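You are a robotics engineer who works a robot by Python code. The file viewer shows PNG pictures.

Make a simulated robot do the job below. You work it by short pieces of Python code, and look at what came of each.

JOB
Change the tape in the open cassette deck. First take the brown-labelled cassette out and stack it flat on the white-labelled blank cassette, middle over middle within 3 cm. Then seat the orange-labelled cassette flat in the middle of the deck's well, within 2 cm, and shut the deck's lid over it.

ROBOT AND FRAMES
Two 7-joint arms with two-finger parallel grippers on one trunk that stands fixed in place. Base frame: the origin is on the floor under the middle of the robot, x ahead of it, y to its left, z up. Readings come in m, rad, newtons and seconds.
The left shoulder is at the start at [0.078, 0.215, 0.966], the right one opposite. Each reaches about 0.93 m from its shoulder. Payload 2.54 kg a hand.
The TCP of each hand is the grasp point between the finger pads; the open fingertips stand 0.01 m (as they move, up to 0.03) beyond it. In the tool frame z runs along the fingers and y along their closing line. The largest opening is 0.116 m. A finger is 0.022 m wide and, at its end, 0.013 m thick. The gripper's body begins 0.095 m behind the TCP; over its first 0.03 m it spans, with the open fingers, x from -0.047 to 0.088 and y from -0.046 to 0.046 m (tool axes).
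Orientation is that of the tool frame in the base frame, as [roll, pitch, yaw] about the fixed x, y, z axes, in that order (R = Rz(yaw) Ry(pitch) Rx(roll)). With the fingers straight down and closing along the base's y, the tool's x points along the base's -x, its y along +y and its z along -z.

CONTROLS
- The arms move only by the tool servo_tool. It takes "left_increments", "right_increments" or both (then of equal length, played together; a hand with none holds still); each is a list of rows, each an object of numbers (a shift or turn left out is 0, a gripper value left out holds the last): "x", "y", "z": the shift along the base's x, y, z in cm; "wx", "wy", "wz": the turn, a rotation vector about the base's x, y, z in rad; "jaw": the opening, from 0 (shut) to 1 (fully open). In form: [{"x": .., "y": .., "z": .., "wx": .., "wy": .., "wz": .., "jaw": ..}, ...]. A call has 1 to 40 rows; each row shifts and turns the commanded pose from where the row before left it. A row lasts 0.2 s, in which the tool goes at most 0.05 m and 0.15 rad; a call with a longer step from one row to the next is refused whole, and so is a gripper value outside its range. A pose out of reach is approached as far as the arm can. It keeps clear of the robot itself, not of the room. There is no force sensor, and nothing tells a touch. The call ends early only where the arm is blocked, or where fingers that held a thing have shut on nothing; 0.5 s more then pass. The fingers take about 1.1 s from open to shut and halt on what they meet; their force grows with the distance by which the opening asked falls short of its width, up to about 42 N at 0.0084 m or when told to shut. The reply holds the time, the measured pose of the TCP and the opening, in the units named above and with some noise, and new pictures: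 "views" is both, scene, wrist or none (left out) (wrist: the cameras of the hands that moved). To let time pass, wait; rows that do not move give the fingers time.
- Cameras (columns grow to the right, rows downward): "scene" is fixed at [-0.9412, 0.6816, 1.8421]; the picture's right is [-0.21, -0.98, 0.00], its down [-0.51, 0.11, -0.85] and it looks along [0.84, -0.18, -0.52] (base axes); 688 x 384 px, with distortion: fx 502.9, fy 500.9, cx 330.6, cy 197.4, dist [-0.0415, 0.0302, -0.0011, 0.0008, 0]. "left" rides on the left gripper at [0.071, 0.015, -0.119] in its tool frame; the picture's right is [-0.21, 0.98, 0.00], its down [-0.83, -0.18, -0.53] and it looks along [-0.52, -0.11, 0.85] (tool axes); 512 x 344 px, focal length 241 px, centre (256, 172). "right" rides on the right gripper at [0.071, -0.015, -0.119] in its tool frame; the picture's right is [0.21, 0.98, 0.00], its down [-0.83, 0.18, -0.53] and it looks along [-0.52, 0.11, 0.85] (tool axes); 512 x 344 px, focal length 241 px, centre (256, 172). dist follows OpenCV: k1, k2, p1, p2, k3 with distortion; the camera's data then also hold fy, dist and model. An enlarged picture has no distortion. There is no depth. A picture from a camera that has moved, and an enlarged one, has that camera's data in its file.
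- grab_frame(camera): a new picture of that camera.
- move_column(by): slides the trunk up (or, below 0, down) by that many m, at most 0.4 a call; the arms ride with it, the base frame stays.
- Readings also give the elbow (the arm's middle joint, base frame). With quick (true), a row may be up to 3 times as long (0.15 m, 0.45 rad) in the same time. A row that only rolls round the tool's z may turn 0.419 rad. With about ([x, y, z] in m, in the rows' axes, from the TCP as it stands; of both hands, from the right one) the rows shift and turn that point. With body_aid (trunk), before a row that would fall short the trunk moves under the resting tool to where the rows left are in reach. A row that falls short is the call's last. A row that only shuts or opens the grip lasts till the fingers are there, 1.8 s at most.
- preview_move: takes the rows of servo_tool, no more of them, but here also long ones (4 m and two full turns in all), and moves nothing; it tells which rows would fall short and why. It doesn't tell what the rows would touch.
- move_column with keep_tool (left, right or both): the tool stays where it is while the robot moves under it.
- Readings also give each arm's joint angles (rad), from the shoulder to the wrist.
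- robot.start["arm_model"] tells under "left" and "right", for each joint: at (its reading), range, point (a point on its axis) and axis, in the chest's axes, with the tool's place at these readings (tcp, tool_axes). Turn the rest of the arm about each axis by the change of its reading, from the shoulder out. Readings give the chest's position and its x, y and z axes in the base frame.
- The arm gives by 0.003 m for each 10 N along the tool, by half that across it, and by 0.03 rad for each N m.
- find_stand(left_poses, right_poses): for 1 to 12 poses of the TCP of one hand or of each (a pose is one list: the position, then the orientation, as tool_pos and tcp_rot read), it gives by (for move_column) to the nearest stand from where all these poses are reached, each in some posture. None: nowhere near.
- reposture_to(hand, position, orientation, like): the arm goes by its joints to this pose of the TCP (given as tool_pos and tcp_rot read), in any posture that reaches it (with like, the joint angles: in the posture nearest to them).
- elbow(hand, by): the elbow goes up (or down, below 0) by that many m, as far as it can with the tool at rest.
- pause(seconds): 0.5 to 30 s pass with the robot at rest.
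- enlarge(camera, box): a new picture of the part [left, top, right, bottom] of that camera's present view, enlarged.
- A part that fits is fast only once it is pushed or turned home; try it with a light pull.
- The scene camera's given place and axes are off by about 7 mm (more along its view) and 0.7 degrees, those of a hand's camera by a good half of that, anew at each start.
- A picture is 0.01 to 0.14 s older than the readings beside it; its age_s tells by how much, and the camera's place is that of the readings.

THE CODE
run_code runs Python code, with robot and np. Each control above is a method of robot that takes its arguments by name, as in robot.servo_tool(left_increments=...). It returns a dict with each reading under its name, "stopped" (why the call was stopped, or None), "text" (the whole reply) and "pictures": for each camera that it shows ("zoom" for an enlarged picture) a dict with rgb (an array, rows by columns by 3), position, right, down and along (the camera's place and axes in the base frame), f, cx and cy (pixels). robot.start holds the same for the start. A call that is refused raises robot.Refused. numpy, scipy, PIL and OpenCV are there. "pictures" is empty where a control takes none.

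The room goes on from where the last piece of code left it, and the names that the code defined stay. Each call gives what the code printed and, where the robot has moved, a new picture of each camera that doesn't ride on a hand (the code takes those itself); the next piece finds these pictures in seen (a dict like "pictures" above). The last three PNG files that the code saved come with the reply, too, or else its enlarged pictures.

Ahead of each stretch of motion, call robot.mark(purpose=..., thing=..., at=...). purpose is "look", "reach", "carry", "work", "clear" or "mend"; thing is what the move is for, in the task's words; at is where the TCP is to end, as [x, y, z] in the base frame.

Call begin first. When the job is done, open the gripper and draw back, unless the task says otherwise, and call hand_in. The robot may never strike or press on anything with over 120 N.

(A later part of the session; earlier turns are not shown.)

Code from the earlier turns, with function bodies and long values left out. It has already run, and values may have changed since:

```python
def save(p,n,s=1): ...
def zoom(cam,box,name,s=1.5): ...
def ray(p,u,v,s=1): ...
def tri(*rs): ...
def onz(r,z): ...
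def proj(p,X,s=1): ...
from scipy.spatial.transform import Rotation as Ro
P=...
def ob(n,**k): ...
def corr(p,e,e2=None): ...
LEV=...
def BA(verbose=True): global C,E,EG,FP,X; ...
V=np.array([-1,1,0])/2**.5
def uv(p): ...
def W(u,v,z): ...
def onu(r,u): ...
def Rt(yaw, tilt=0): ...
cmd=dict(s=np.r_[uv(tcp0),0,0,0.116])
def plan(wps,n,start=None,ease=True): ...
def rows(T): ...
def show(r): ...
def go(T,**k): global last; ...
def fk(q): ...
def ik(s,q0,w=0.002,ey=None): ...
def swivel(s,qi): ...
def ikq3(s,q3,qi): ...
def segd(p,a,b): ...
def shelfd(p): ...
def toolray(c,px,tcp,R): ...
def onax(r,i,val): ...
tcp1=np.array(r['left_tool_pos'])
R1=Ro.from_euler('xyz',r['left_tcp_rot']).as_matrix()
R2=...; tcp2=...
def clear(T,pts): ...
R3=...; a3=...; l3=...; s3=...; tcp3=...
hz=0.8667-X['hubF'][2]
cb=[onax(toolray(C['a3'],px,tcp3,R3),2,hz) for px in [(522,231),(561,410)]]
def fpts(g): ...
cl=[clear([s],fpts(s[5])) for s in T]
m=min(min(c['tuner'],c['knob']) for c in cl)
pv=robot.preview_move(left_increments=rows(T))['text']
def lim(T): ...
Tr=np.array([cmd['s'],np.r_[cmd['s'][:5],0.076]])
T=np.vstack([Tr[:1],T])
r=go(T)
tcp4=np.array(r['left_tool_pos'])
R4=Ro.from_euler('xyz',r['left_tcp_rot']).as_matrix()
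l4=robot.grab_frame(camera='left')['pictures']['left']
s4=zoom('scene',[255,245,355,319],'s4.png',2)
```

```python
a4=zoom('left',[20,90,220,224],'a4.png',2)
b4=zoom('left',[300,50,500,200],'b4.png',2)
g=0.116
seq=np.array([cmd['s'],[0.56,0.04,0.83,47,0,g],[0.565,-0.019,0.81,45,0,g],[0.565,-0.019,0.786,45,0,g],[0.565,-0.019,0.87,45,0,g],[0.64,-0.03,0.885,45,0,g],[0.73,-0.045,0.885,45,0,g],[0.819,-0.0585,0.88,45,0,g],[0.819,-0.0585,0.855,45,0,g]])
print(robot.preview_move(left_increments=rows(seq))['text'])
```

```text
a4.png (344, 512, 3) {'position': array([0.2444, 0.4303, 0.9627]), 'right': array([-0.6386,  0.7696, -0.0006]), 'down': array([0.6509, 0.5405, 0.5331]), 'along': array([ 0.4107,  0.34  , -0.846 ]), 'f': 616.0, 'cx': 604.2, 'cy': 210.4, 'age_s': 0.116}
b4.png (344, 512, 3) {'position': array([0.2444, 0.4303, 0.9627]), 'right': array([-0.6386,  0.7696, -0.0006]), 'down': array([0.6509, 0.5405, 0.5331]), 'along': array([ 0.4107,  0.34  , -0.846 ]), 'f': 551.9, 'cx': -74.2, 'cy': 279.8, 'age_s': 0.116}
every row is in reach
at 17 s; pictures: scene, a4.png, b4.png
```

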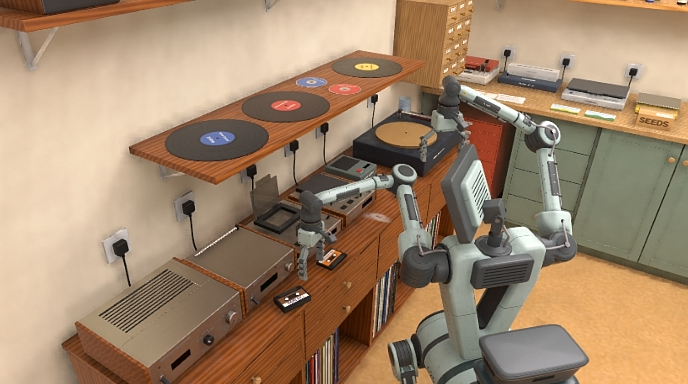

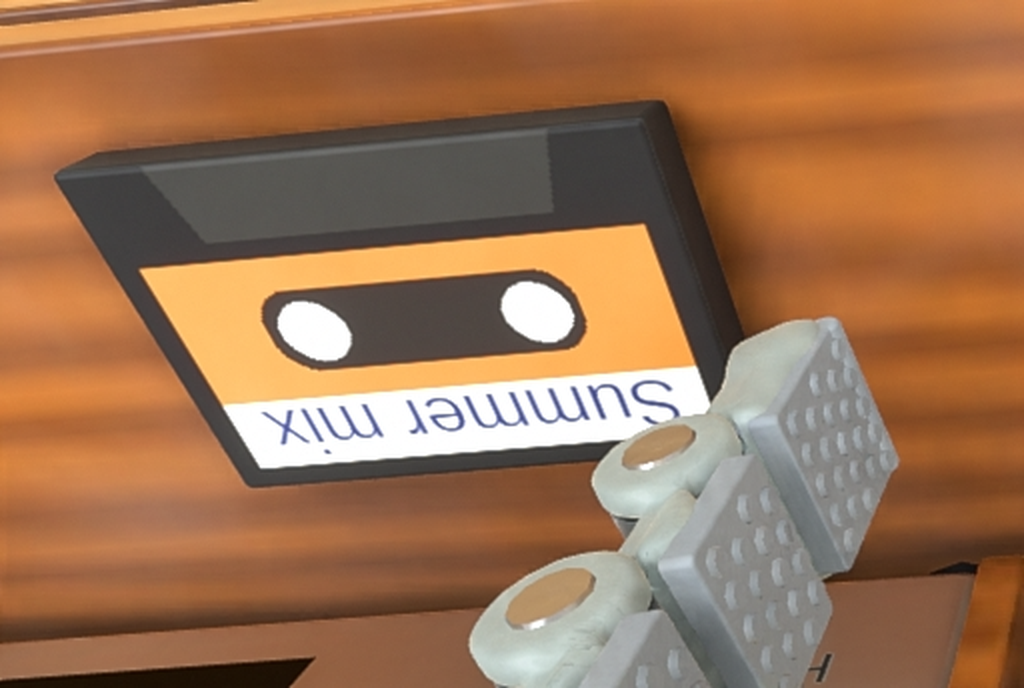

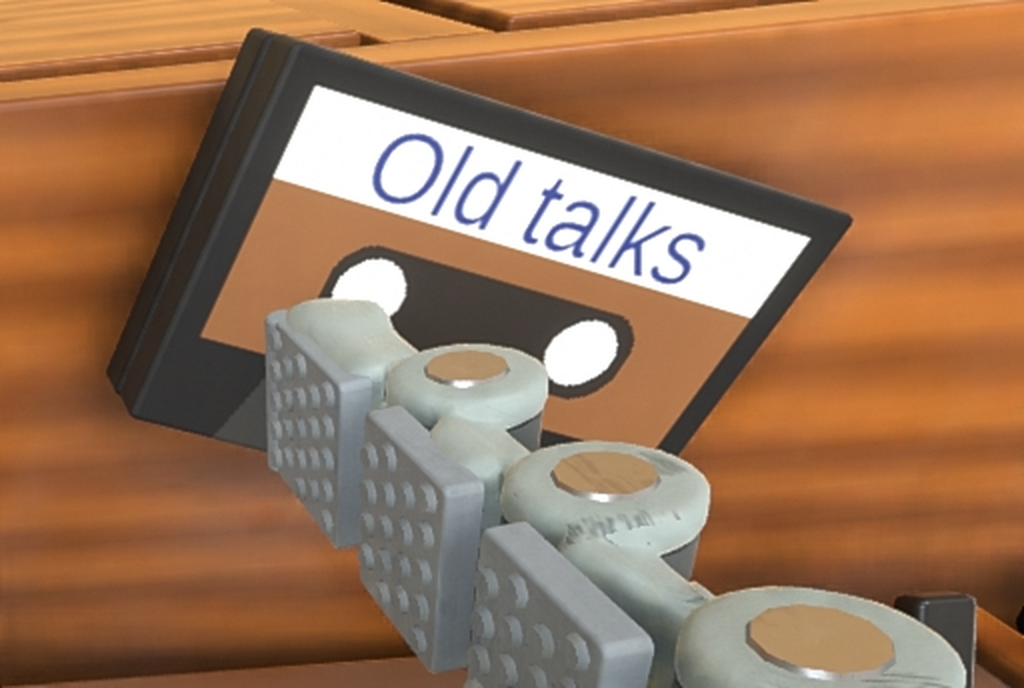

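```python
P['a4']=(a4,'left','l4');P['b4']=(b4,'left','l4');P['l4']=(l4,'left','l4');P['s4']=(s4,'scene','s')
ob('oh1',a4=(537,312));ob('oh2',a4=(314,331));ob('ol2',a4=(260,469));ob('ol3',a4=(644,224));ob('ol4',a4=(139,269))
ob('led',l4=(752,516));ob('dispTR',l4=(711,471));ob('dispBR',l4=(693,428))
ob('bh',b4=(581,352),s4=(500,556));ob('bl1',b4=(315,85),s4=(728,518));ob('bl2',b4=(811,238),s4=(479,640));ob('bl3',b4=(201,337),s4=(652,447))
LEV.append(['bh','bl1','bl2','bl3'])
BA(False); print(E['left'],FP)
for n in ['hubF','rimFL','inFL','inFR','wh1','wh2','bh','oh1','oh2','ol1','ol2','ol3','ol4']: print(n,uv(X[n]))
for c,px in [('b4',(467,365)),('b4',(605,472)),('b4',(821,638)),('a4',(659,444)),('a4',(551,595))]: print('disc',onax(toolray(C[c],px,tcp4,R4),0,FP[0]))
for c,px,x in [('b4',(267,316),.0108),('b4',(268,466),-.0108),('a4',(836,318),.0108),('a4',(899,464),-.0108)]: print(c,onax(toolray(C[c],px,tcp4,R4),0,x))
for px in [(690,260),(370,323)]: print('disc64',onax(toolray(C['l2'],px,tcp2,R2),0,FP[0]))
for px in [(803,261),(279,364)]: print('disc64',onax(toolray(C['a3'],px,tcp3,R3),0,FP[0]))
for px in [(735,258),(333,337)]: print('disc83',onax(toolray(C['l1'],px,tcp1,R1),0,FP[0]))
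T=plan([[0.56,0.04,0.832,47,0,0.116],[0.565,-0.017,0.808,45,0,0.116]],10)
T2=plan([[0.565,-0.019,0.786,45,0,0.116]],4,start=T[-1])
print(robot.preview_move(left_increments=rows(T)+rows(T2))['text'])
```

```text
[-0.0045  0.0039 -0.0021 -0.0018 -0.0006  0.0003] [ 0.0119  0.0704  0.071   0.0713 -0.0228 -0.0467 -0.071 ]
hubF [ 0.7998 -0.0591  0.8489]
rimFL [0.7605 0.0201 0.8371]
inFL [ 0.7807 -0.001   0.8372]
inFR [ 0.7806 -0.117   0.8372]
wh1 [0.5615 0.243  0.7762]
wh2 [0.5474 0.2053 0.7761]
bh [0.5609 0.2434 0.7876]
oh1 [0.5655 0.0008 0.7761]
oh2 [ 0.5656 -0.0395  0.7761]
ol1 [0.5927 0.0247 0.7762]
ol2 [ 0.5928 -0.0637  0.7761]
ol3 [0.5513 0.0248 0.7762]
ol4 [ 0.5515 -0.0635  0.7761]
disc [ 0.0119  0.0639 -0.0145]
disc [ 0.0119  0.0643 -0.0386]
disc [ 0.0119  0.0649 -0.0628]
disc [ 0.0119 -0.0608 -0.0147]
disc [ 0.0119 -0.0612 -0.0388]
b4 [0.0108 0.0513 0.0108]
b4 [-0.0108  0.0511  0.0109]
a4 [ 0.0108 -0.0485  0.0109]
a4 [-0.0108 -0.0481  0.0102]
disc64 [ 0.0119  0.0452 -0.0059]
disc64 [ 0.0119 -0.0425 -0.0055]
disc64 [ 0.0119  0.0447 -0.0047]
disc64 [ 0.0119 -0.0439 -0.0042]
disc83 [ 0.0119  0.0555 -0.0081]
disc83 [ 0.0119 -0.0526 -0.008 ]
left hand would fall short: row 8, 9, 14 (row 8: joint 2, 6 at its end (1 is at the shoulder); short by 0.007 m and 0.0 rad; another posture of the arm reaches the last pose; with body_aid the robot looks for a place from which the rows are in reach)
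at 17 s; pictures: scene
```

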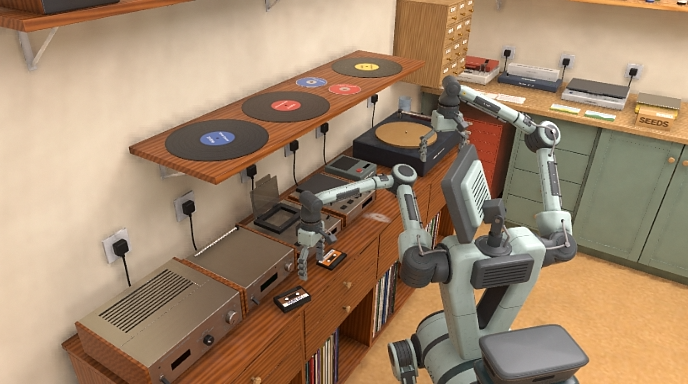

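```python
for q3 in (1.9,2.0,2.1):
    q,ok=ikq3(cmd['s'],q3,np.array([2.6,-0.15,2,2.16,0.6,1,2.5])); print(q.round(2),ok,fk(q)[2][3])
    for s in list(T[1::2])+[T2[-1]]: q,e=ik(s,q)
    print('  ->',q.round(2),e,fk(q)[2][3])
robot.mark(purpose='reach',thing='orange-labelled cassette',at=[float(x) for x in W(0.5655,-0.02,0.783)])
r=robot.elbow(hand='left',by=0.21); show(r)
T=plan([[0.56,0.04,0.832,47,0,0.116],[0.565,-0.017,0.806,45,0,0.116]],10)
T2=plan([[0.565,-0.02,0.783,45,0,0.116]],4,start=T[-1])
T3=plan([[0.566,-0.02,0.835,45,0,0.1],[0.60,-0.023,0.875,45,0,0.1],[0.70,-0.04,0.885,45,0,0.1],[0.8205,-0.06,0.875,45,0,0.1]],20,start=T2[-1])
print(robot.preview_move(left_increments=rows(T)+rows(T2)+rows(T3))['text'])
```

```text
[ 2.46 -0.18  1.9   2.16  0.82  1.06  2.42] True [0.3019 0.172  1.2309]
  -> [ 2.32 -0.38  2.19  2.09  1.03  1.05  2.59] 2.4124780999239275e-06 [0.3266 0.099  1.1826]
[ 2.59 -0.12  2.    2.16  0.68  0.96  2.55] True [0.2672 0.1895 1.2587]
  -> [ 2.45 -0.29  2.32  2.09  0.89  0.92  2.7 ] 2.5647263149772254e-06 [0.3057 0.1287 1.2167]
[ 2.73 -0.05  2.1   2.16  0.5   0.87  2.71] True [0.2269 0.2137 1.2821]
  -> [ 2.56 -0.17  2.45  2.09  0.7   0.8   2.85] 2.49001265775763e-06 [0.281  0.1675 1.2465]
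t 18.8 stopped None uvz [0.5484 0.1238 0.8437] cmd [ 0.548   0.125   0.842  52.      0.      0.1005] roterr [ 0.0004 -0.0011  0.001 ] gap 0.0996
 q [2.618, -0.115, 2.016, 2.161, 0.654, 0.949, 2.574] elbow uvz [ 0.321  -0.0499  1.2655] chest [0.048, 0.0, 0.9651]
every row is in reach
at 19 s; pictures: scene
```

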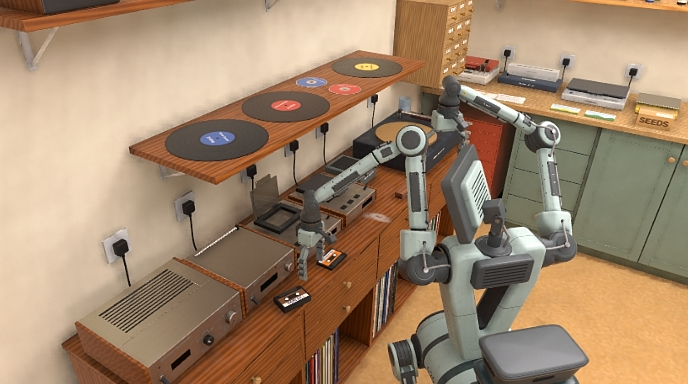

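```python
T=plan([[0.56,0.04,0.832,47,0,0.116],[0.565,-0.012,0.812,45,0,0.116],[0.5655,-0.0195,0.797,45,0,0.116]],10)
pv=robot.preview_move(left_increments=rows(T))['text'];print(pv,lim(T))
if 'every row' in pv:
    r=go(T)
    tcp5=np.array(r['left_tool_pos']);R5=Ro.from_euler('xyz',r['left_tcp_rot']).as_matrix()
    l5=robot.grab_frame(camera='left')['pictures']['left']; save(l5,'l5.png',2)
    a5=zoom('left',[140,70,400,244],'a5.png',2)
    s5=zoom('scene',[285,220,375,284],'s5.png',2)
```

```text
every row is in reach (np.float64(2.4382157465064562), np.float64(0.022692049041153857))
t 21.2 stopped None uvz [ 0.564  -0.0218  0.7982] cmd [ 0.5655 -0.0195  0.797  45.      0.      0.116 ] roterr [ 0.0011  0.004  -0.0018] gap 0.1137
 q [2.463, -0.311, 2.307, 2.086, 0.871, 0.953, 2.71] elbow uvz [ 0.2979 -0.1276  1.2199] chest [0.0478, 0.0, 0.9656]
a5.png (344, 512, 3) {'position': array([0.3518, 0.3447, 0.9174]), 'right': array([-0.5377,  0.843 ,  0.0012]), 'down': array([0.7147, 0.4552, 0.5311]), 'along': array([ 0.4472,  0.2865, -0.8474]), 'f': 473.9, 'cx': 228.4, 'cy': 201.5, 'age_s': 0.12}
s5.png (382, 688, 3) {'position': array([-0.9412,  0.6816,  1.8421]), 'right': array([-0.2074, -0.9783,  0.    ]), 'down': array([-0.5094,  0.108 , -0.8537]), 'along': array([ 0.8352, -0.1771, -0.5207]), 'f': 2983.7, 'cx': 347.6, 'cy': -134.7, 'age_s': 0.11}
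at 21 s; pictures: scene, l5.png, a5.png, s5.png
```

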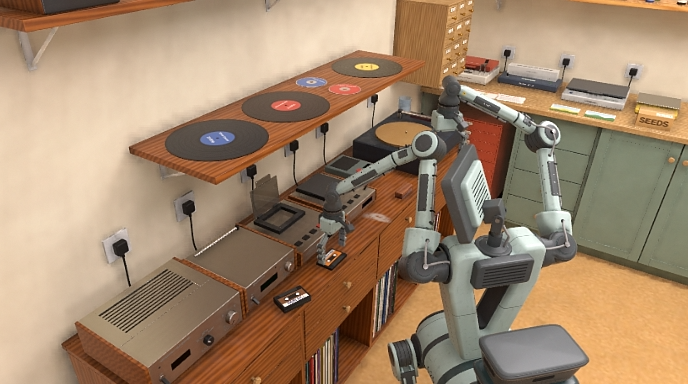

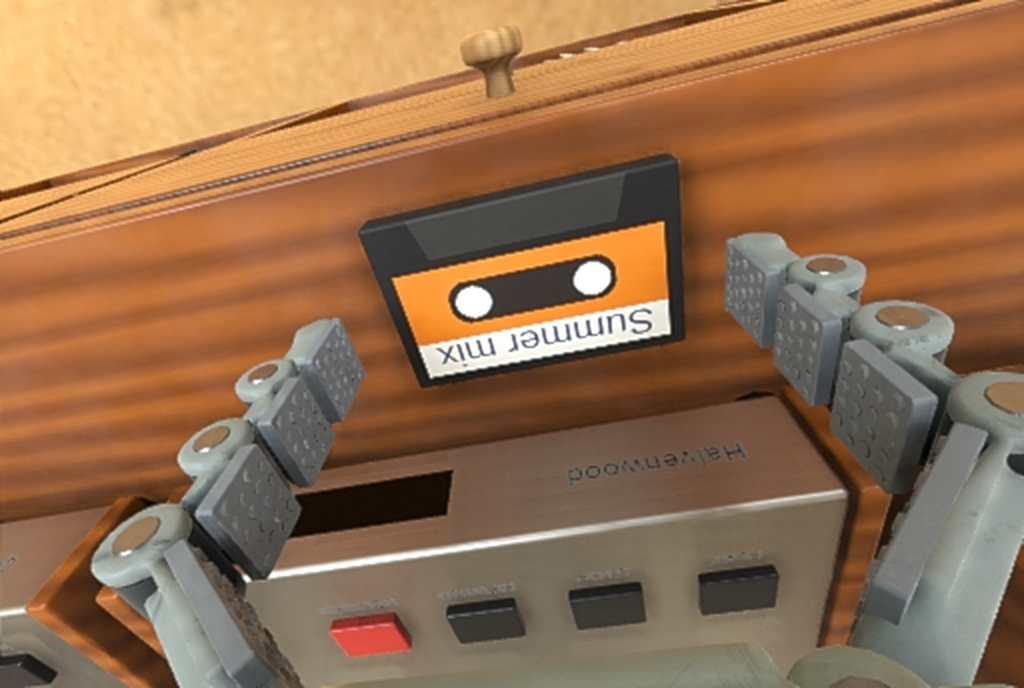

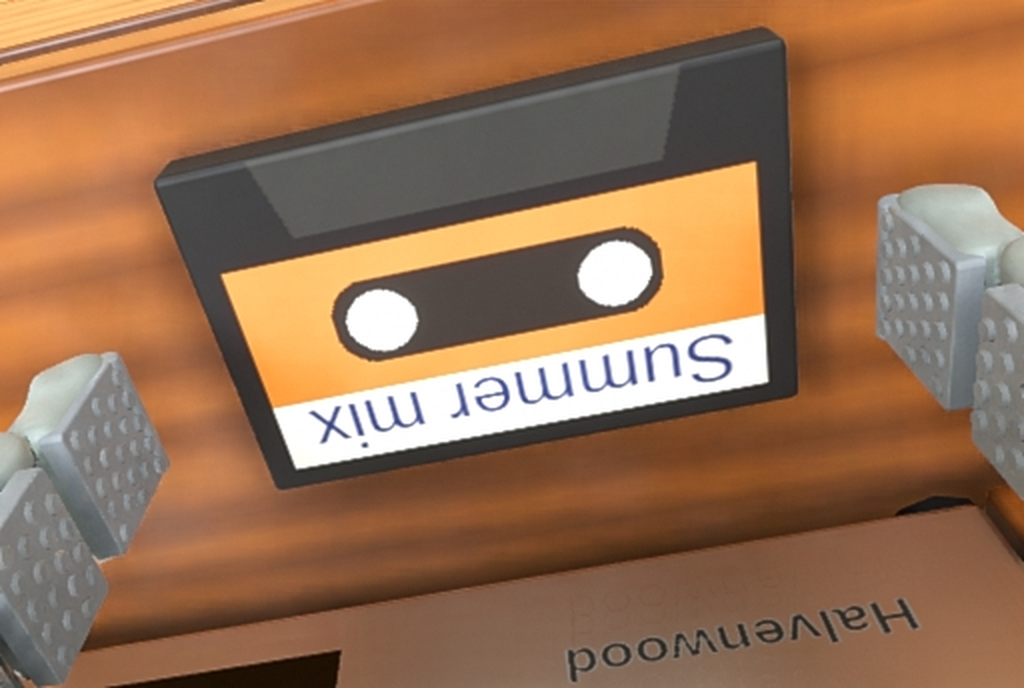

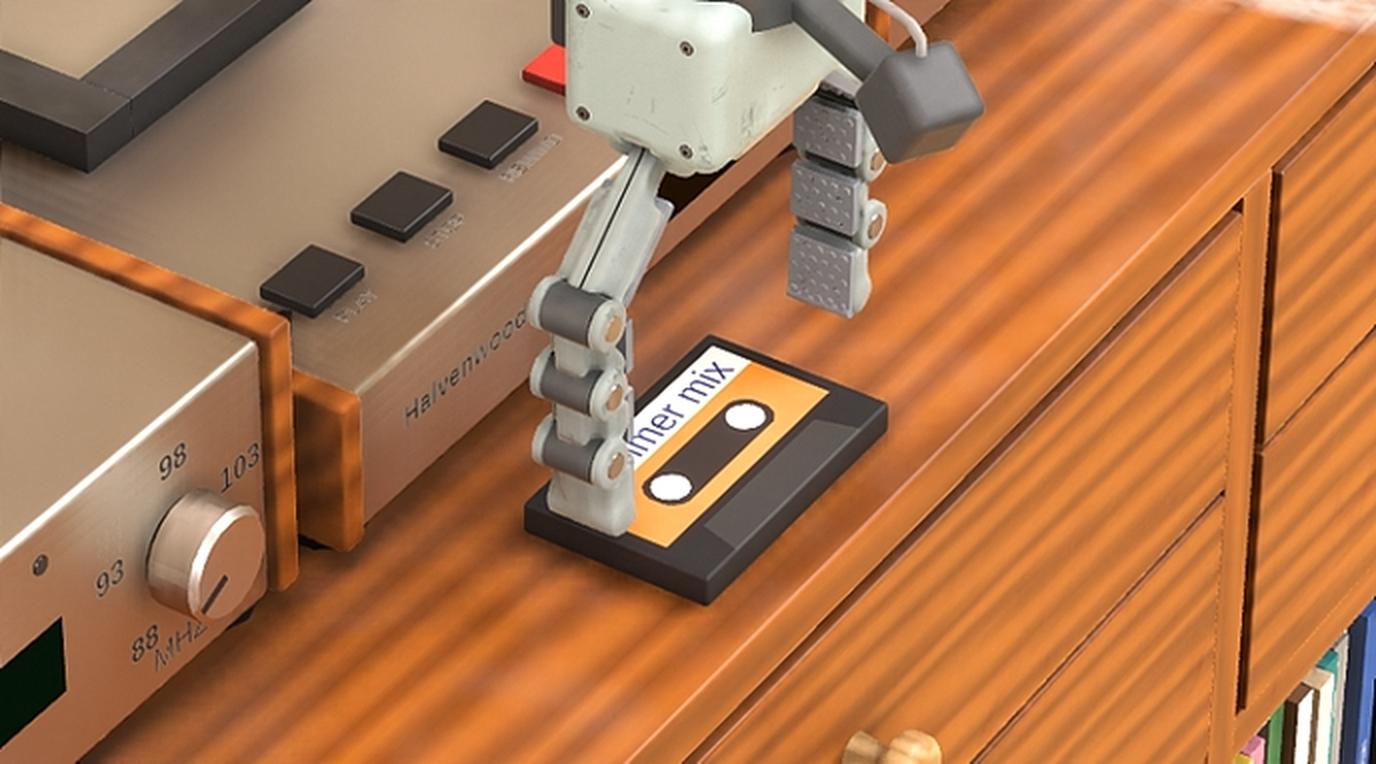

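```python
P['a5']=(a5,'left','l5');P['l5']=(l5,'left','l5');P['s5']=(s5,'scene','s')
ob('oh1',a5=(615,273));ob('oh2',a5=(381,320));ob('ol1',a5=(769,382));ob('ol2',a5=(296,469));ob('ol3',a5=(756,162));ob('ol4',a5=(221,274))
BA(False); print(E['left'],FP)
for n in ['hubF','rimFL','inFL','inFR','oh1','oh2','ol1','ol2','ol3','ol4']: print(n,uv(X[n]), R5.T@(X[n]-tcp5))
for px in [(827,264),(902,315),(262,372),(211,437)]: print('disc',onax(toolray(C['l5'],px,tcp5,R5),0,FP[0]))
for pa,ps in [((119,352),(851,319)),((170,464),(786,293))]:
    x,e=tri(ray(C['a5'],*pa,2),ray(C['s5'],*ps,2)); print('tip',R5.T@(x-tcp5),e)
for pa,ps in [((827,264),(616,465)),((902,315),(614,398)),((262,372),(877,225))]:
    x,e=tri(ray(C['l5'],*pa,2),ray(C['s5'],*ps,2)); print('disc',R5.T@(x-tcp5),e)
print([uv(onz(ray(C['a5'],*p,2),X['oh1'][2])) for p in [(154,184),(786,40),(798,397),(277,490)]])
```

```text
[-0.0045  0.004  -0.0016 -0.0007 -0.0009  0.0007] [ 0.0118  0.0704  0.071   0.0714 -0.0224 -0.0464 -0.0706]
hubF [ 0.7997 -0.059   0.8482] [-0.2357 -0.0366 -0.0506]
rimFL [0.7604 0.0203 0.8364] [-0.1963  0.0426 -0.0384]
inFL [ 0.7806 -0.0008  0.8364] [-0.2165  0.0215 -0.0386]
inFR [ 0.7806 -0.117   0.8364] [-0.2167 -0.0947 -0.039 ]
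oh1 [0.5652 0.0011 0.7756] [-0.0012  0.0228  0.0227]
oh2 [ 0.5652 -0.0392  0.7755] [-0.0013 -0.0175  0.0226]
ol1 [0.5923 0.0251 0.7757] [-0.0283  0.0469  0.0226]
ol2 [ 0.5924 -0.0634  0.7755] [-0.0285 -0.0416  0.0225]
ol3 [0.551  0.0251 0.7757] [0.013  0.0468 0.0227]
ol4 [ 0.5511 -0.0632  0.7756] [ 0.0127 -0.0415  0.0225]
disc [ 0.0118  0.072  -0.0206]
disc [ 0.0118  0.0725 -0.0448]
disc [ 0.0118 -0.068  -0.0209]
disc [ 0.0118 -0.0685 -0.0451]
tip [ 0.0108 -0.0553  0.0053] [0.0004, 0.0004]
tip [-0.0114 -0.0553  0.005 ] [0.0001, 0.0001]
disc [ 0.0124  0.0713 -0.0219] [0.0002, 0.0002]
disc [ 0.0122  0.072  -0.0455] [0.0001, 0.0001]
disc [ 0.0126 -0.0669 -0.0224] [0.0, 0.0]
[array([ 0.534 , -0.0682,  0.7756]), array([0.5337, 0.0304, 0.7756]), array([0.5966, 0.0303, 0.7756]), array([ 0.5962, -0.0683,  0.7756])]
at 21 s; pictures: none, as the robot has not moved
```

```python
robot.mark(purpose='reach',thing='orange-labelled cassette',at=[float(x) for x in W(0.5652,-0.021,0.7828)])
t=cmd['s'].copy(); t[:3]+=[0.0012,0.0007,-0.0154]
T=plan([t],3); T=np.vstack([T,np.r_[t[:5],0.093]])
r=go(T)
tcp6=np.array(r['left_tool_pos']);R6=Ro.from_euler('xyz',r['left_tcp_rot']).as_matrix()
l6=robot.grab_frame(camera='left')['pictures']['left']; save(l6,'l6.png',2)
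a6=zoom('left',[140,60,400,234],'a6.png',2)
s6=zoom('scene',[285,220,375,284],'s6.png',2)
```

```text
t 23.5 stopped None uvz [ 0.5654 -0.0191  0.7829] cmd [ 0.5667 -0.0188  0.7816 45.      0.      0.093 ] roterr [ 0.0011  0.004  -0.0018] gap 0.1
 q [2.433, -0.291, 2.323, 2.093, 0.904, 0.916, 2.686] elbow uvz [ 0.3078 -0.1275  1.2139] chest [0.0478, 0.0, 0.9655]
a6.png (344, 512, 3) {'position': array([0.3528, 0.3458, 0.9009]), 'right': array([-0.5361,  0.8441,  0.0005]), 'down': array([0.7151, 0.4538, 0.5316]), 'along': array([ 0.4486,  0.2854, -0.8469]), 'f': 473.9, 'cx': 228.4, 'cy': 221.2, 'age_s': 0.119}
s6.png (382, 688, 3) {'position': array([-0.9412,  0.6816,  1.8421]), 'right': array([-0.2074, -0.9783,  0.    ]), 'down': array([-0.5094,  0.108 , -0.8537]), 'along': array([ 0.8352, -0.1771, -0.5207]), 'f': 2983.7, 'cx': 347.6, 'cy': -134.7, 'age_s': 0.109}
at 24 s; pictures: scene, l6.png, a6.png, s6.png
```

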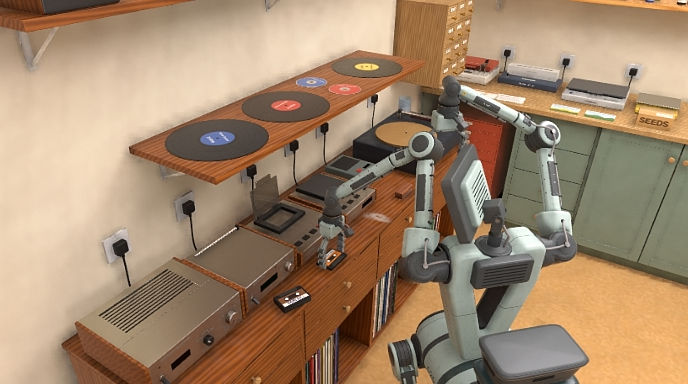

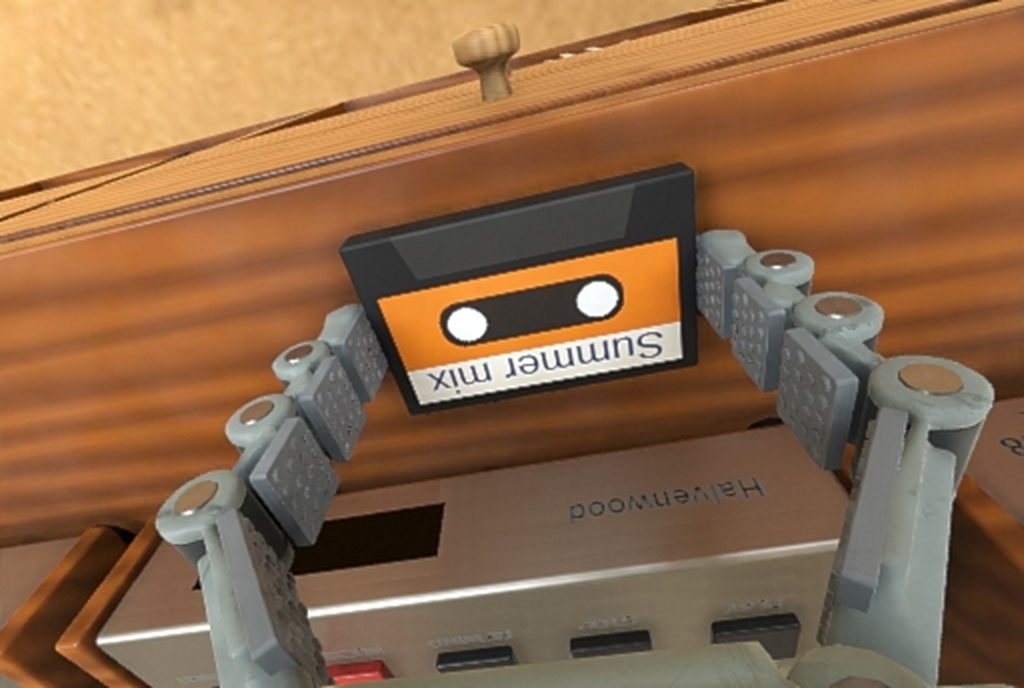

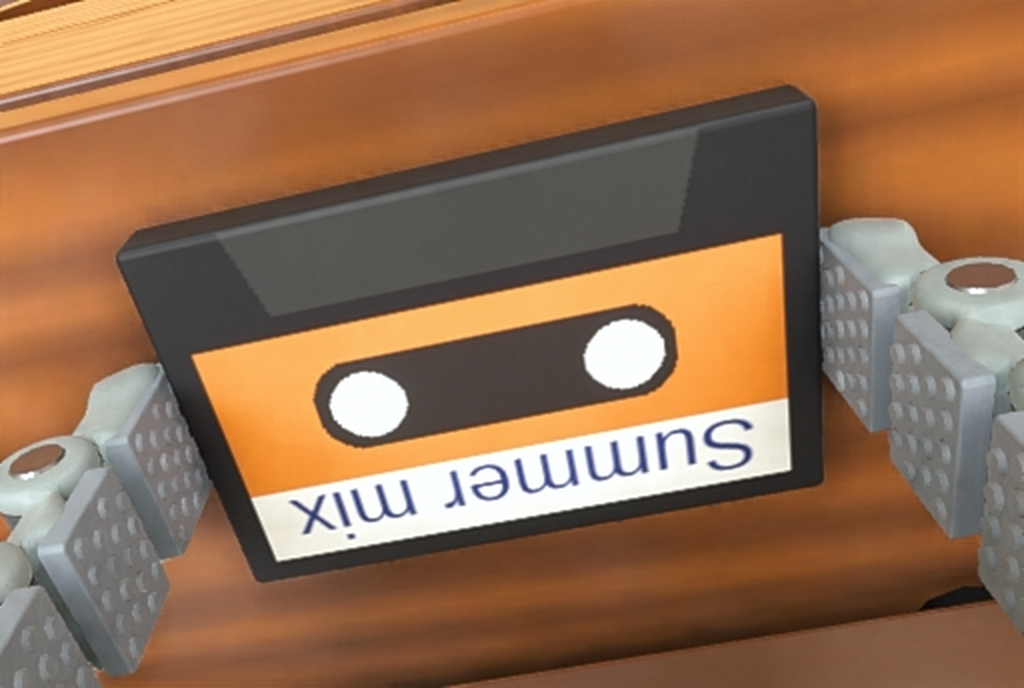

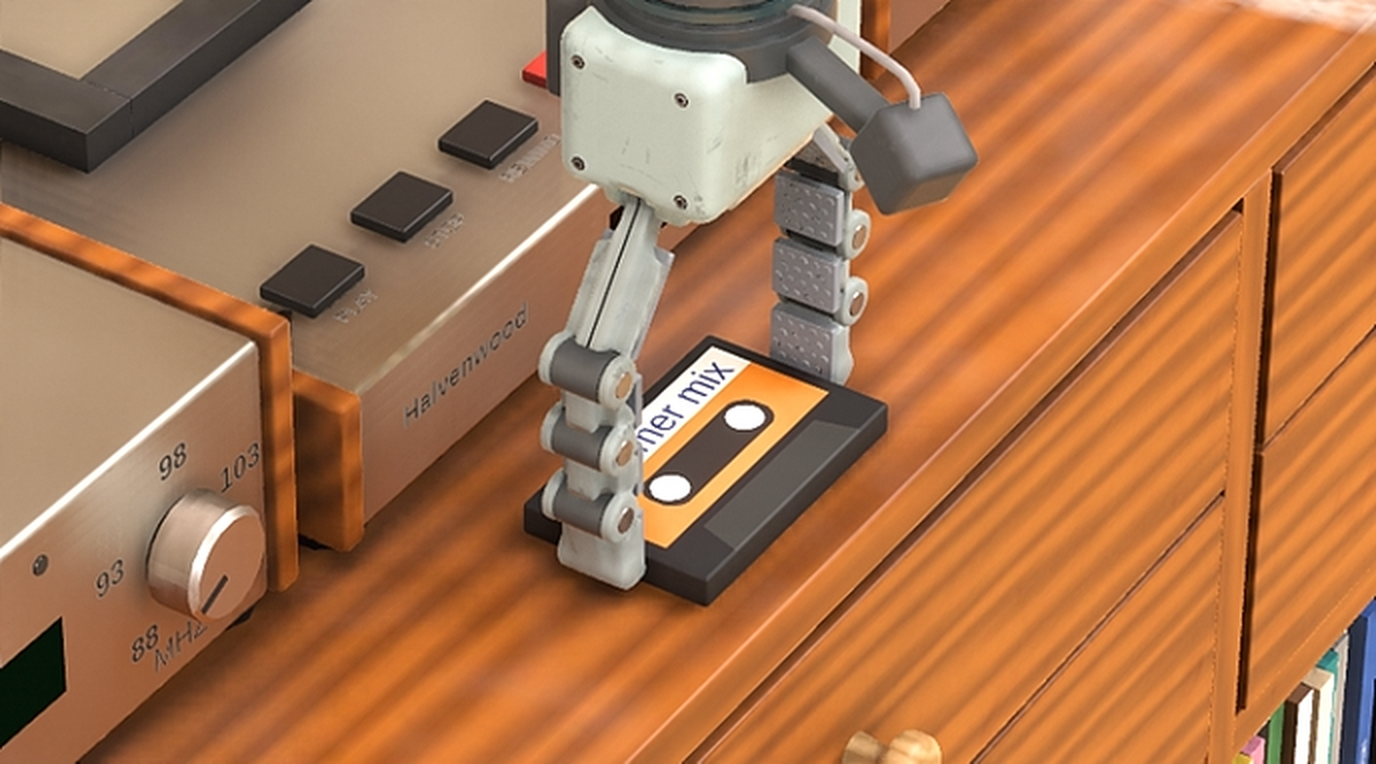

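```python
g=0.093
T=plan([[0.568,-0.02,0.83,45,0,g],[0.60,-0.024,0.873,45,0,g],[0.70,-0.042,0.884,45,0,g],[0.79,-0.057,0.878,45,0,g],[0.8205,-0.0598,0.867,45,0,g]],20)
cp=[[x,y,0.02] for x in np.linspace(-.032,.032,5) for y in np.linspace(-.064,.064,7)]
print(clear(T,cp),lim(T))
q=np.array(last['left_joint angles']);m=9
for s in T[::2]:
    q,e=ik(s,q);pp=fk(q)[2];m=min(m,min(shelfd(pp[3]+(pp[5]-pp[3])*a) for a in np.linspace(0,1,10)))
print('forearm axis to shelf',m)
pv=robot.preview_move(left_increments=rows(T))['text'];print(pv)
if 'every row' in pv and m>0.06:
    robot.mark(purpose='carry',thing='orange-labelled cassette',at=[float(x) for x in W(0.8202,-0.0598,0.8495)])
    r=go(T)
    tcp7=np.array(r['left_tool_pos']);R7=Ro.from_euler('xyz',r['left_tcp_rot']).as_matrix()
    l7=robot.grab_frame(camera='left')['pictures']['left']; save(l7,'l7.png',2)
    a7=zoom('left',[130,40,400,240],'a7.png',2)
    s7=zoom('scene',[240,180,330,244],'s7.png',2)
```

```text
{'tuner': np.float64(0.047), 'knob': np.float64(0.071), 'deck': np.float64(0.012), 'sw': np.float64(0.265), 'shelf': np.float64(0.066)} (np.float64(2.556680192417938), np.float64(0.0))
forearm axis to shelf 0.08098450139235946
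every row is in reach
t 27.9 stopped None uvz [ 0.8205 -0.0594  0.8683] cmd [ 0.8205 -0.0598  0.867  45.      0.      0.093 ] roterr [ 0.0011  0.004  -0.0018] gap 0.1
 q [1.946, 0.133, 1.854, 0.827, 1.075, 1.593, 3.012] elbow uvz [ 0.4803 -0.0855  1.0875] chest [0.0478, 0.0001, 0.9655]
a7.png (344, 512, 3) {'position': array([0.5617, 0.4992, 0.9873]), 'right': array([-0.5371,  0.8435,  0.0012]), 'down': array([0.7141, 0.4539, 0.5329]), 'along': array([ 0.449 ,  0.287 , -0.8462]), 'f': 413.9, 'cx': 240.5, 'cy': 227.0, 'age_s': 0.116}
s7.png (382, 688, 3) {'position': array([-0.9412,  0.6816,  1.8421]), 'right': array([-0.2074, -0.9783,  0.    ]), 'down': array([-0.5094,  0.108 , -0.8537]), 'along': array([ 0.8352, -0.1771, -0.5207]), 'f': 2987.6, 'cx': 615.5, 'cy': 103.5, 'age_s': 0.14}
at 28 s; pictures: scene, l7.png, a7.png, s7.png
```

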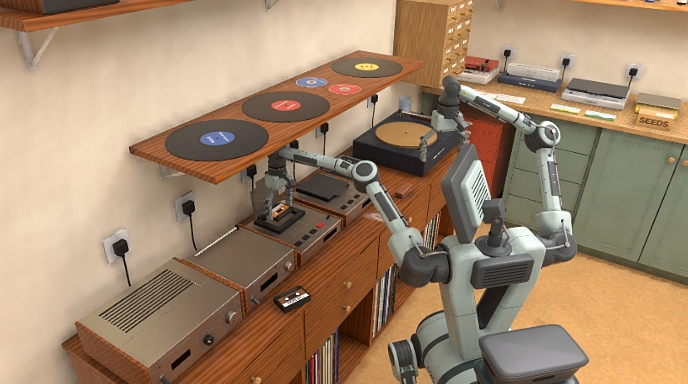

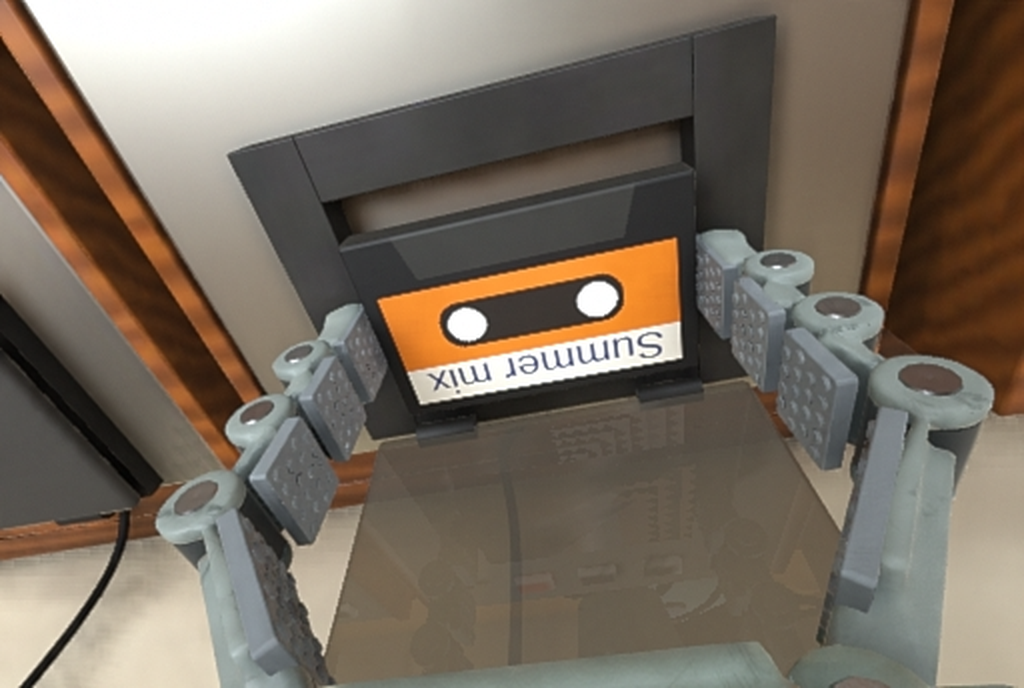

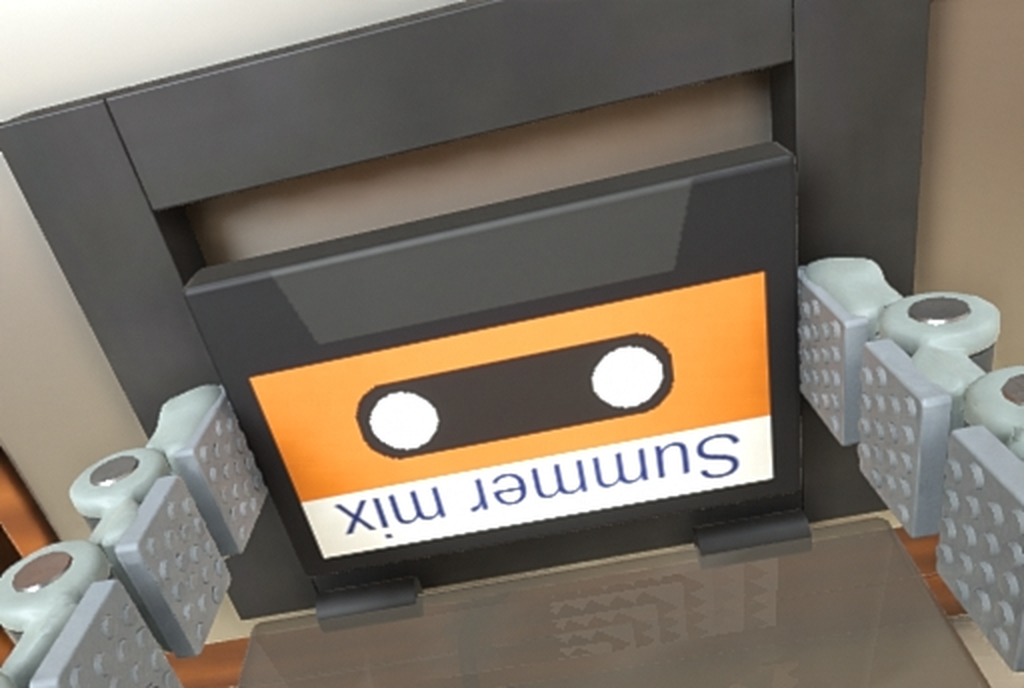

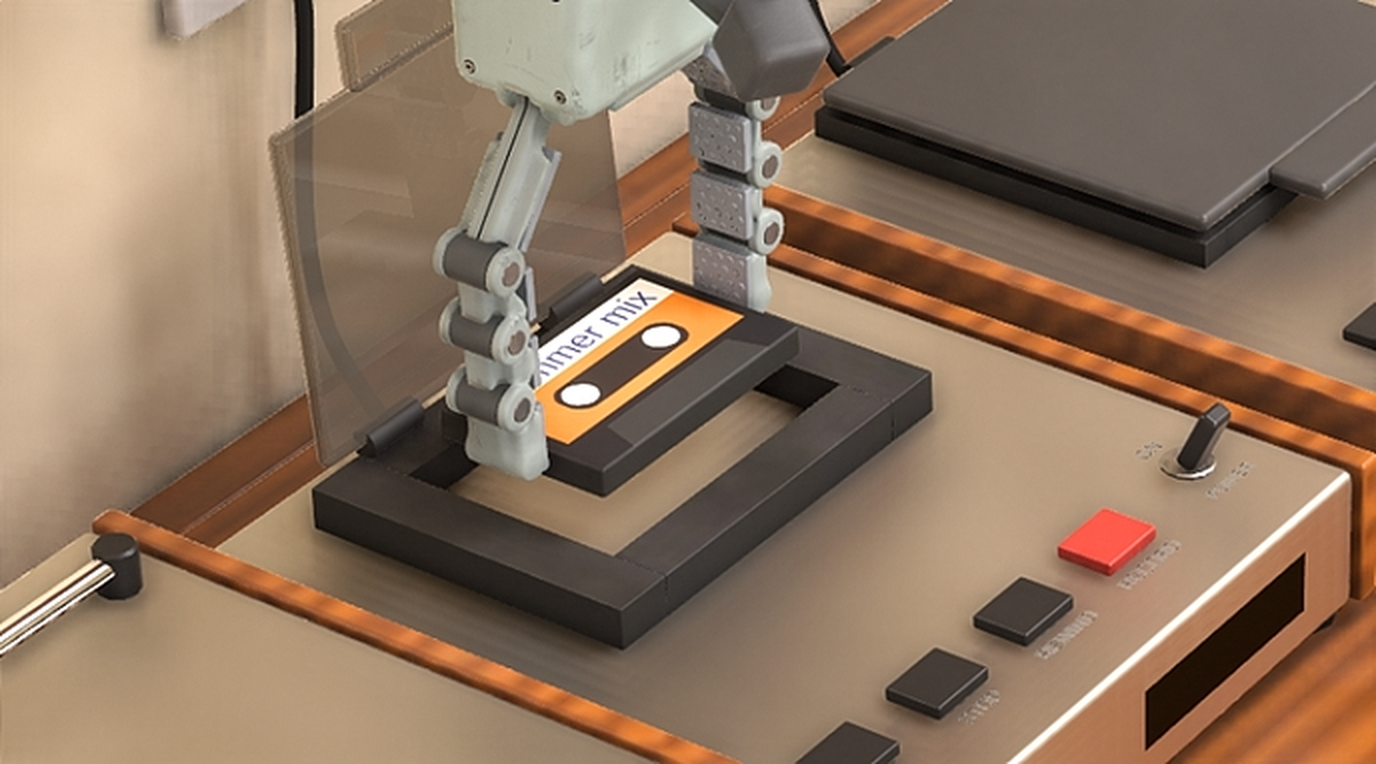

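```python
P['a7']=(a7,'left','l7');P['l7']=(l7,'left','l7');P['s7']=(s7,'scene','s')
ob('inFR',a7=(154,211),s7=(840,384));ob('inFL',a7=(794,61),s7=(614,556));ob('rimFL',l7=(776,18));ob('rimFR',l7=(228,155));ob('rimBR',a7=(241,620))
ob('ch1',a7=(627,377),s7=(581,394));ob('ch2',a7=(404,420),s7=(660,336));ob('cl3',a7=(764,271),s7=(564,444));ob('cl4',a7=(250,378),s7=(744,318));ob('cl2',a7=(324,559),s7=(641,279))
LEV.append(['ch1','ch2','cl2','cl3','cl4'])
BA(False); print(E['left'],FP)
for n in ['rimFL','rimFR','rimBL','rimBR','inFL','inFR','ch1','ch2','cl2','cl3','cl4','lidL','lidR','tabL','tabR']: print(n,uv(X[n]), R7.T@(X[n]-tcp7))
for pa,ps in [((779,259),(521,409)),((837,305),(516,342)),((297,353),(773,230))]:
    x,e=tri(ray(C['l7'],*pa,2),ray(C['s7'],*ps,2)); print('disc',R7.T@(x-tcp7),e)
def onv(r,v):
    o,d=r; return o+d*(v-o@V)/(d@V)
print('hinge end',uv(onv(ray(C['s7'],369,446,2),-0.0008)))
print('lid low corner',uv(tri(ray(C['a7'],890,520,2),ray(C['s7'],326,466,2))[0]))
```

```text
[-0.0046  0.004  -0.0019 -0.0015 -0.0008  0.0008] [ 0.012   0.0704  0.071   0.0714 -0.0228 -0.0468 -0.071 ]
rimFL [0.7608 0.0201 0.837 ] [0.0598 0.0793 0.0317]
rimFR [ 0.7609 -0.1386  0.8371] [ 0.0594 -0.0795  0.031 ]
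rimBL [0.8791 0.0202 0.8372] [-0.0584  0.0796  0.0313]
rimBR [ 0.88   -0.1387  0.8371] [-0.0597 -0.0793  0.0308]
inFL [ 0.7806 -0.0012  0.8372] [0.04   0.058  0.0314]
inFR [ 0.7806 -0.1171  0.8372] [ 0.0398 -0.0579  0.031 ]
ch1 [ 0.8208 -0.0383  0.861 ] [-0.0002  0.0211  0.0074]
ch2 [ 0.8208 -0.0786  0.8609] [-0.0004 -0.0192  0.0073]
cl2 [ 0.8481 -0.1029  0.8608] [-0.0277 -0.0435  0.0073]
cl3 [ 0.8068 -0.0139  0.8608] [0.0138 0.0454 0.0077]
cl4 [ 0.8067 -0.1026  0.8607] [ 0.0137 -0.0433  0.0075]
lidL [0.8882 0.0152 0.9562] [-0.0673  0.0751 -0.0877]
lidR [ 0.8863 -0.1306  0.9562] [-0.0658 -0.0708 -0.0883]
tabL [ 0.8902 -0.0201  0.9775] [-0.0693  0.0398 -0.1092]
tabR [ 0.888  -0.0966  0.9776] [-0.0673 -0.0367 -0.1095]
disc [ 0.0125  0.0633 -0.0139] [0.0002, 0.0002]
disc [ 0.0125  0.0637 -0.0376] [0.0001, 0.0001]
disc [ 0.0133 -0.0605 -0.0153] [0.0, 0.0]
hinge end [ 0.8747 -0.0008  0.8432]
lid low corner [0.878  0.0155 0.8436]
at 28 s; pictures: none, as the robot has not moved
```

```python
robot.mark(purpose='carry',thing='orange-labelled cassette',at=[float(x) for x in W(0.820,-0.0603,0.850)])
t=cmd['s'].copy(); t[:3]+=[-0.0005,-0.0008,-0.018]
T=plan([t],5)
pv=robot.preview_move(left_increments=rows(T))['text'];print(pv)
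r=go(T)
s8=zoom('scene',[240,180,330,244],'s8.png',2)
if r['stopped'] is None and abs(r['left_tool_pos'][2]-0.850)<0.0025:
    robot.mark(purpose='clear',thing='orange-labelled cassette',at=[float(x) for x in r['left_tool_pos']])
    r=go(np.array([t,np.r_[t[:5],0.109]]))
    l8=robot.grab_frame(camera='left')['pictures']['left']; save(l8,'l8.png',2)
    s9=zoom('scene',[240,180,330,244],'s9.png',2)
```

```text
every row is in reach
t 29.2 stopped None uvz [ 0.821  -0.0609  0.8504] cmd [ 0.82   -0.0606  0.849  45.      0.      0.093 ] roterr [-0.004  -0.0025 -0.0028] gap 0.1
 q [1.925, 0.122, 1.864, 0.859, 1.093, 1.56, 3.0] elbow uvz [ 0.481  -0.0896  1.0828] chest [0.0477, -0.0001, 0.9655]
s8.png (382, 688, 3) {'position': array([-0.9412,  0.6816,  1.8421]), 'right': array([-0.2074, -0.9783,  0.    ]), 'down': array([-0.5094,  0.108 , -0.8537]), 'along': array([ 0.8352, -0.1771, -0.5207]), 'f': 2987.6, 'cx': 615.5, 'cy': 103.5, 'age_s': 0.139}
t 30.2 stopped None uvz [ 0.8185 -0.0601  0.8493] cmd [ 0.82   -0.0606  0.849  45.      0.      0.109 ] roterr [-0.0018 -0.0018  0.0002] gap 0.1089
 q [1.925, 0.117, 1.864, 0.869, 1.093, 1.555, 2.995] elbow uvz [ 0.4805 -0.0931  1.0777] chest [0.0478, 0.0, 0.9654]
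s9.png (382, 688, 3) {'position': array([-0.9412,  0.6816,  1.8421]), 'right': array([-0.2074, -0.9783,  0.    ]), 'down': array([-0.5094,  0.108 , -0.8537]), 'along': array([ 0.8352, -0.1771, -0.5207]), 'f': 2987.6, 'cx': 615.5, 'cy': 103.5, 'age_s': 0.138}
at 30 s; pictures: scene, s8.png, l8.png, s9.png
```

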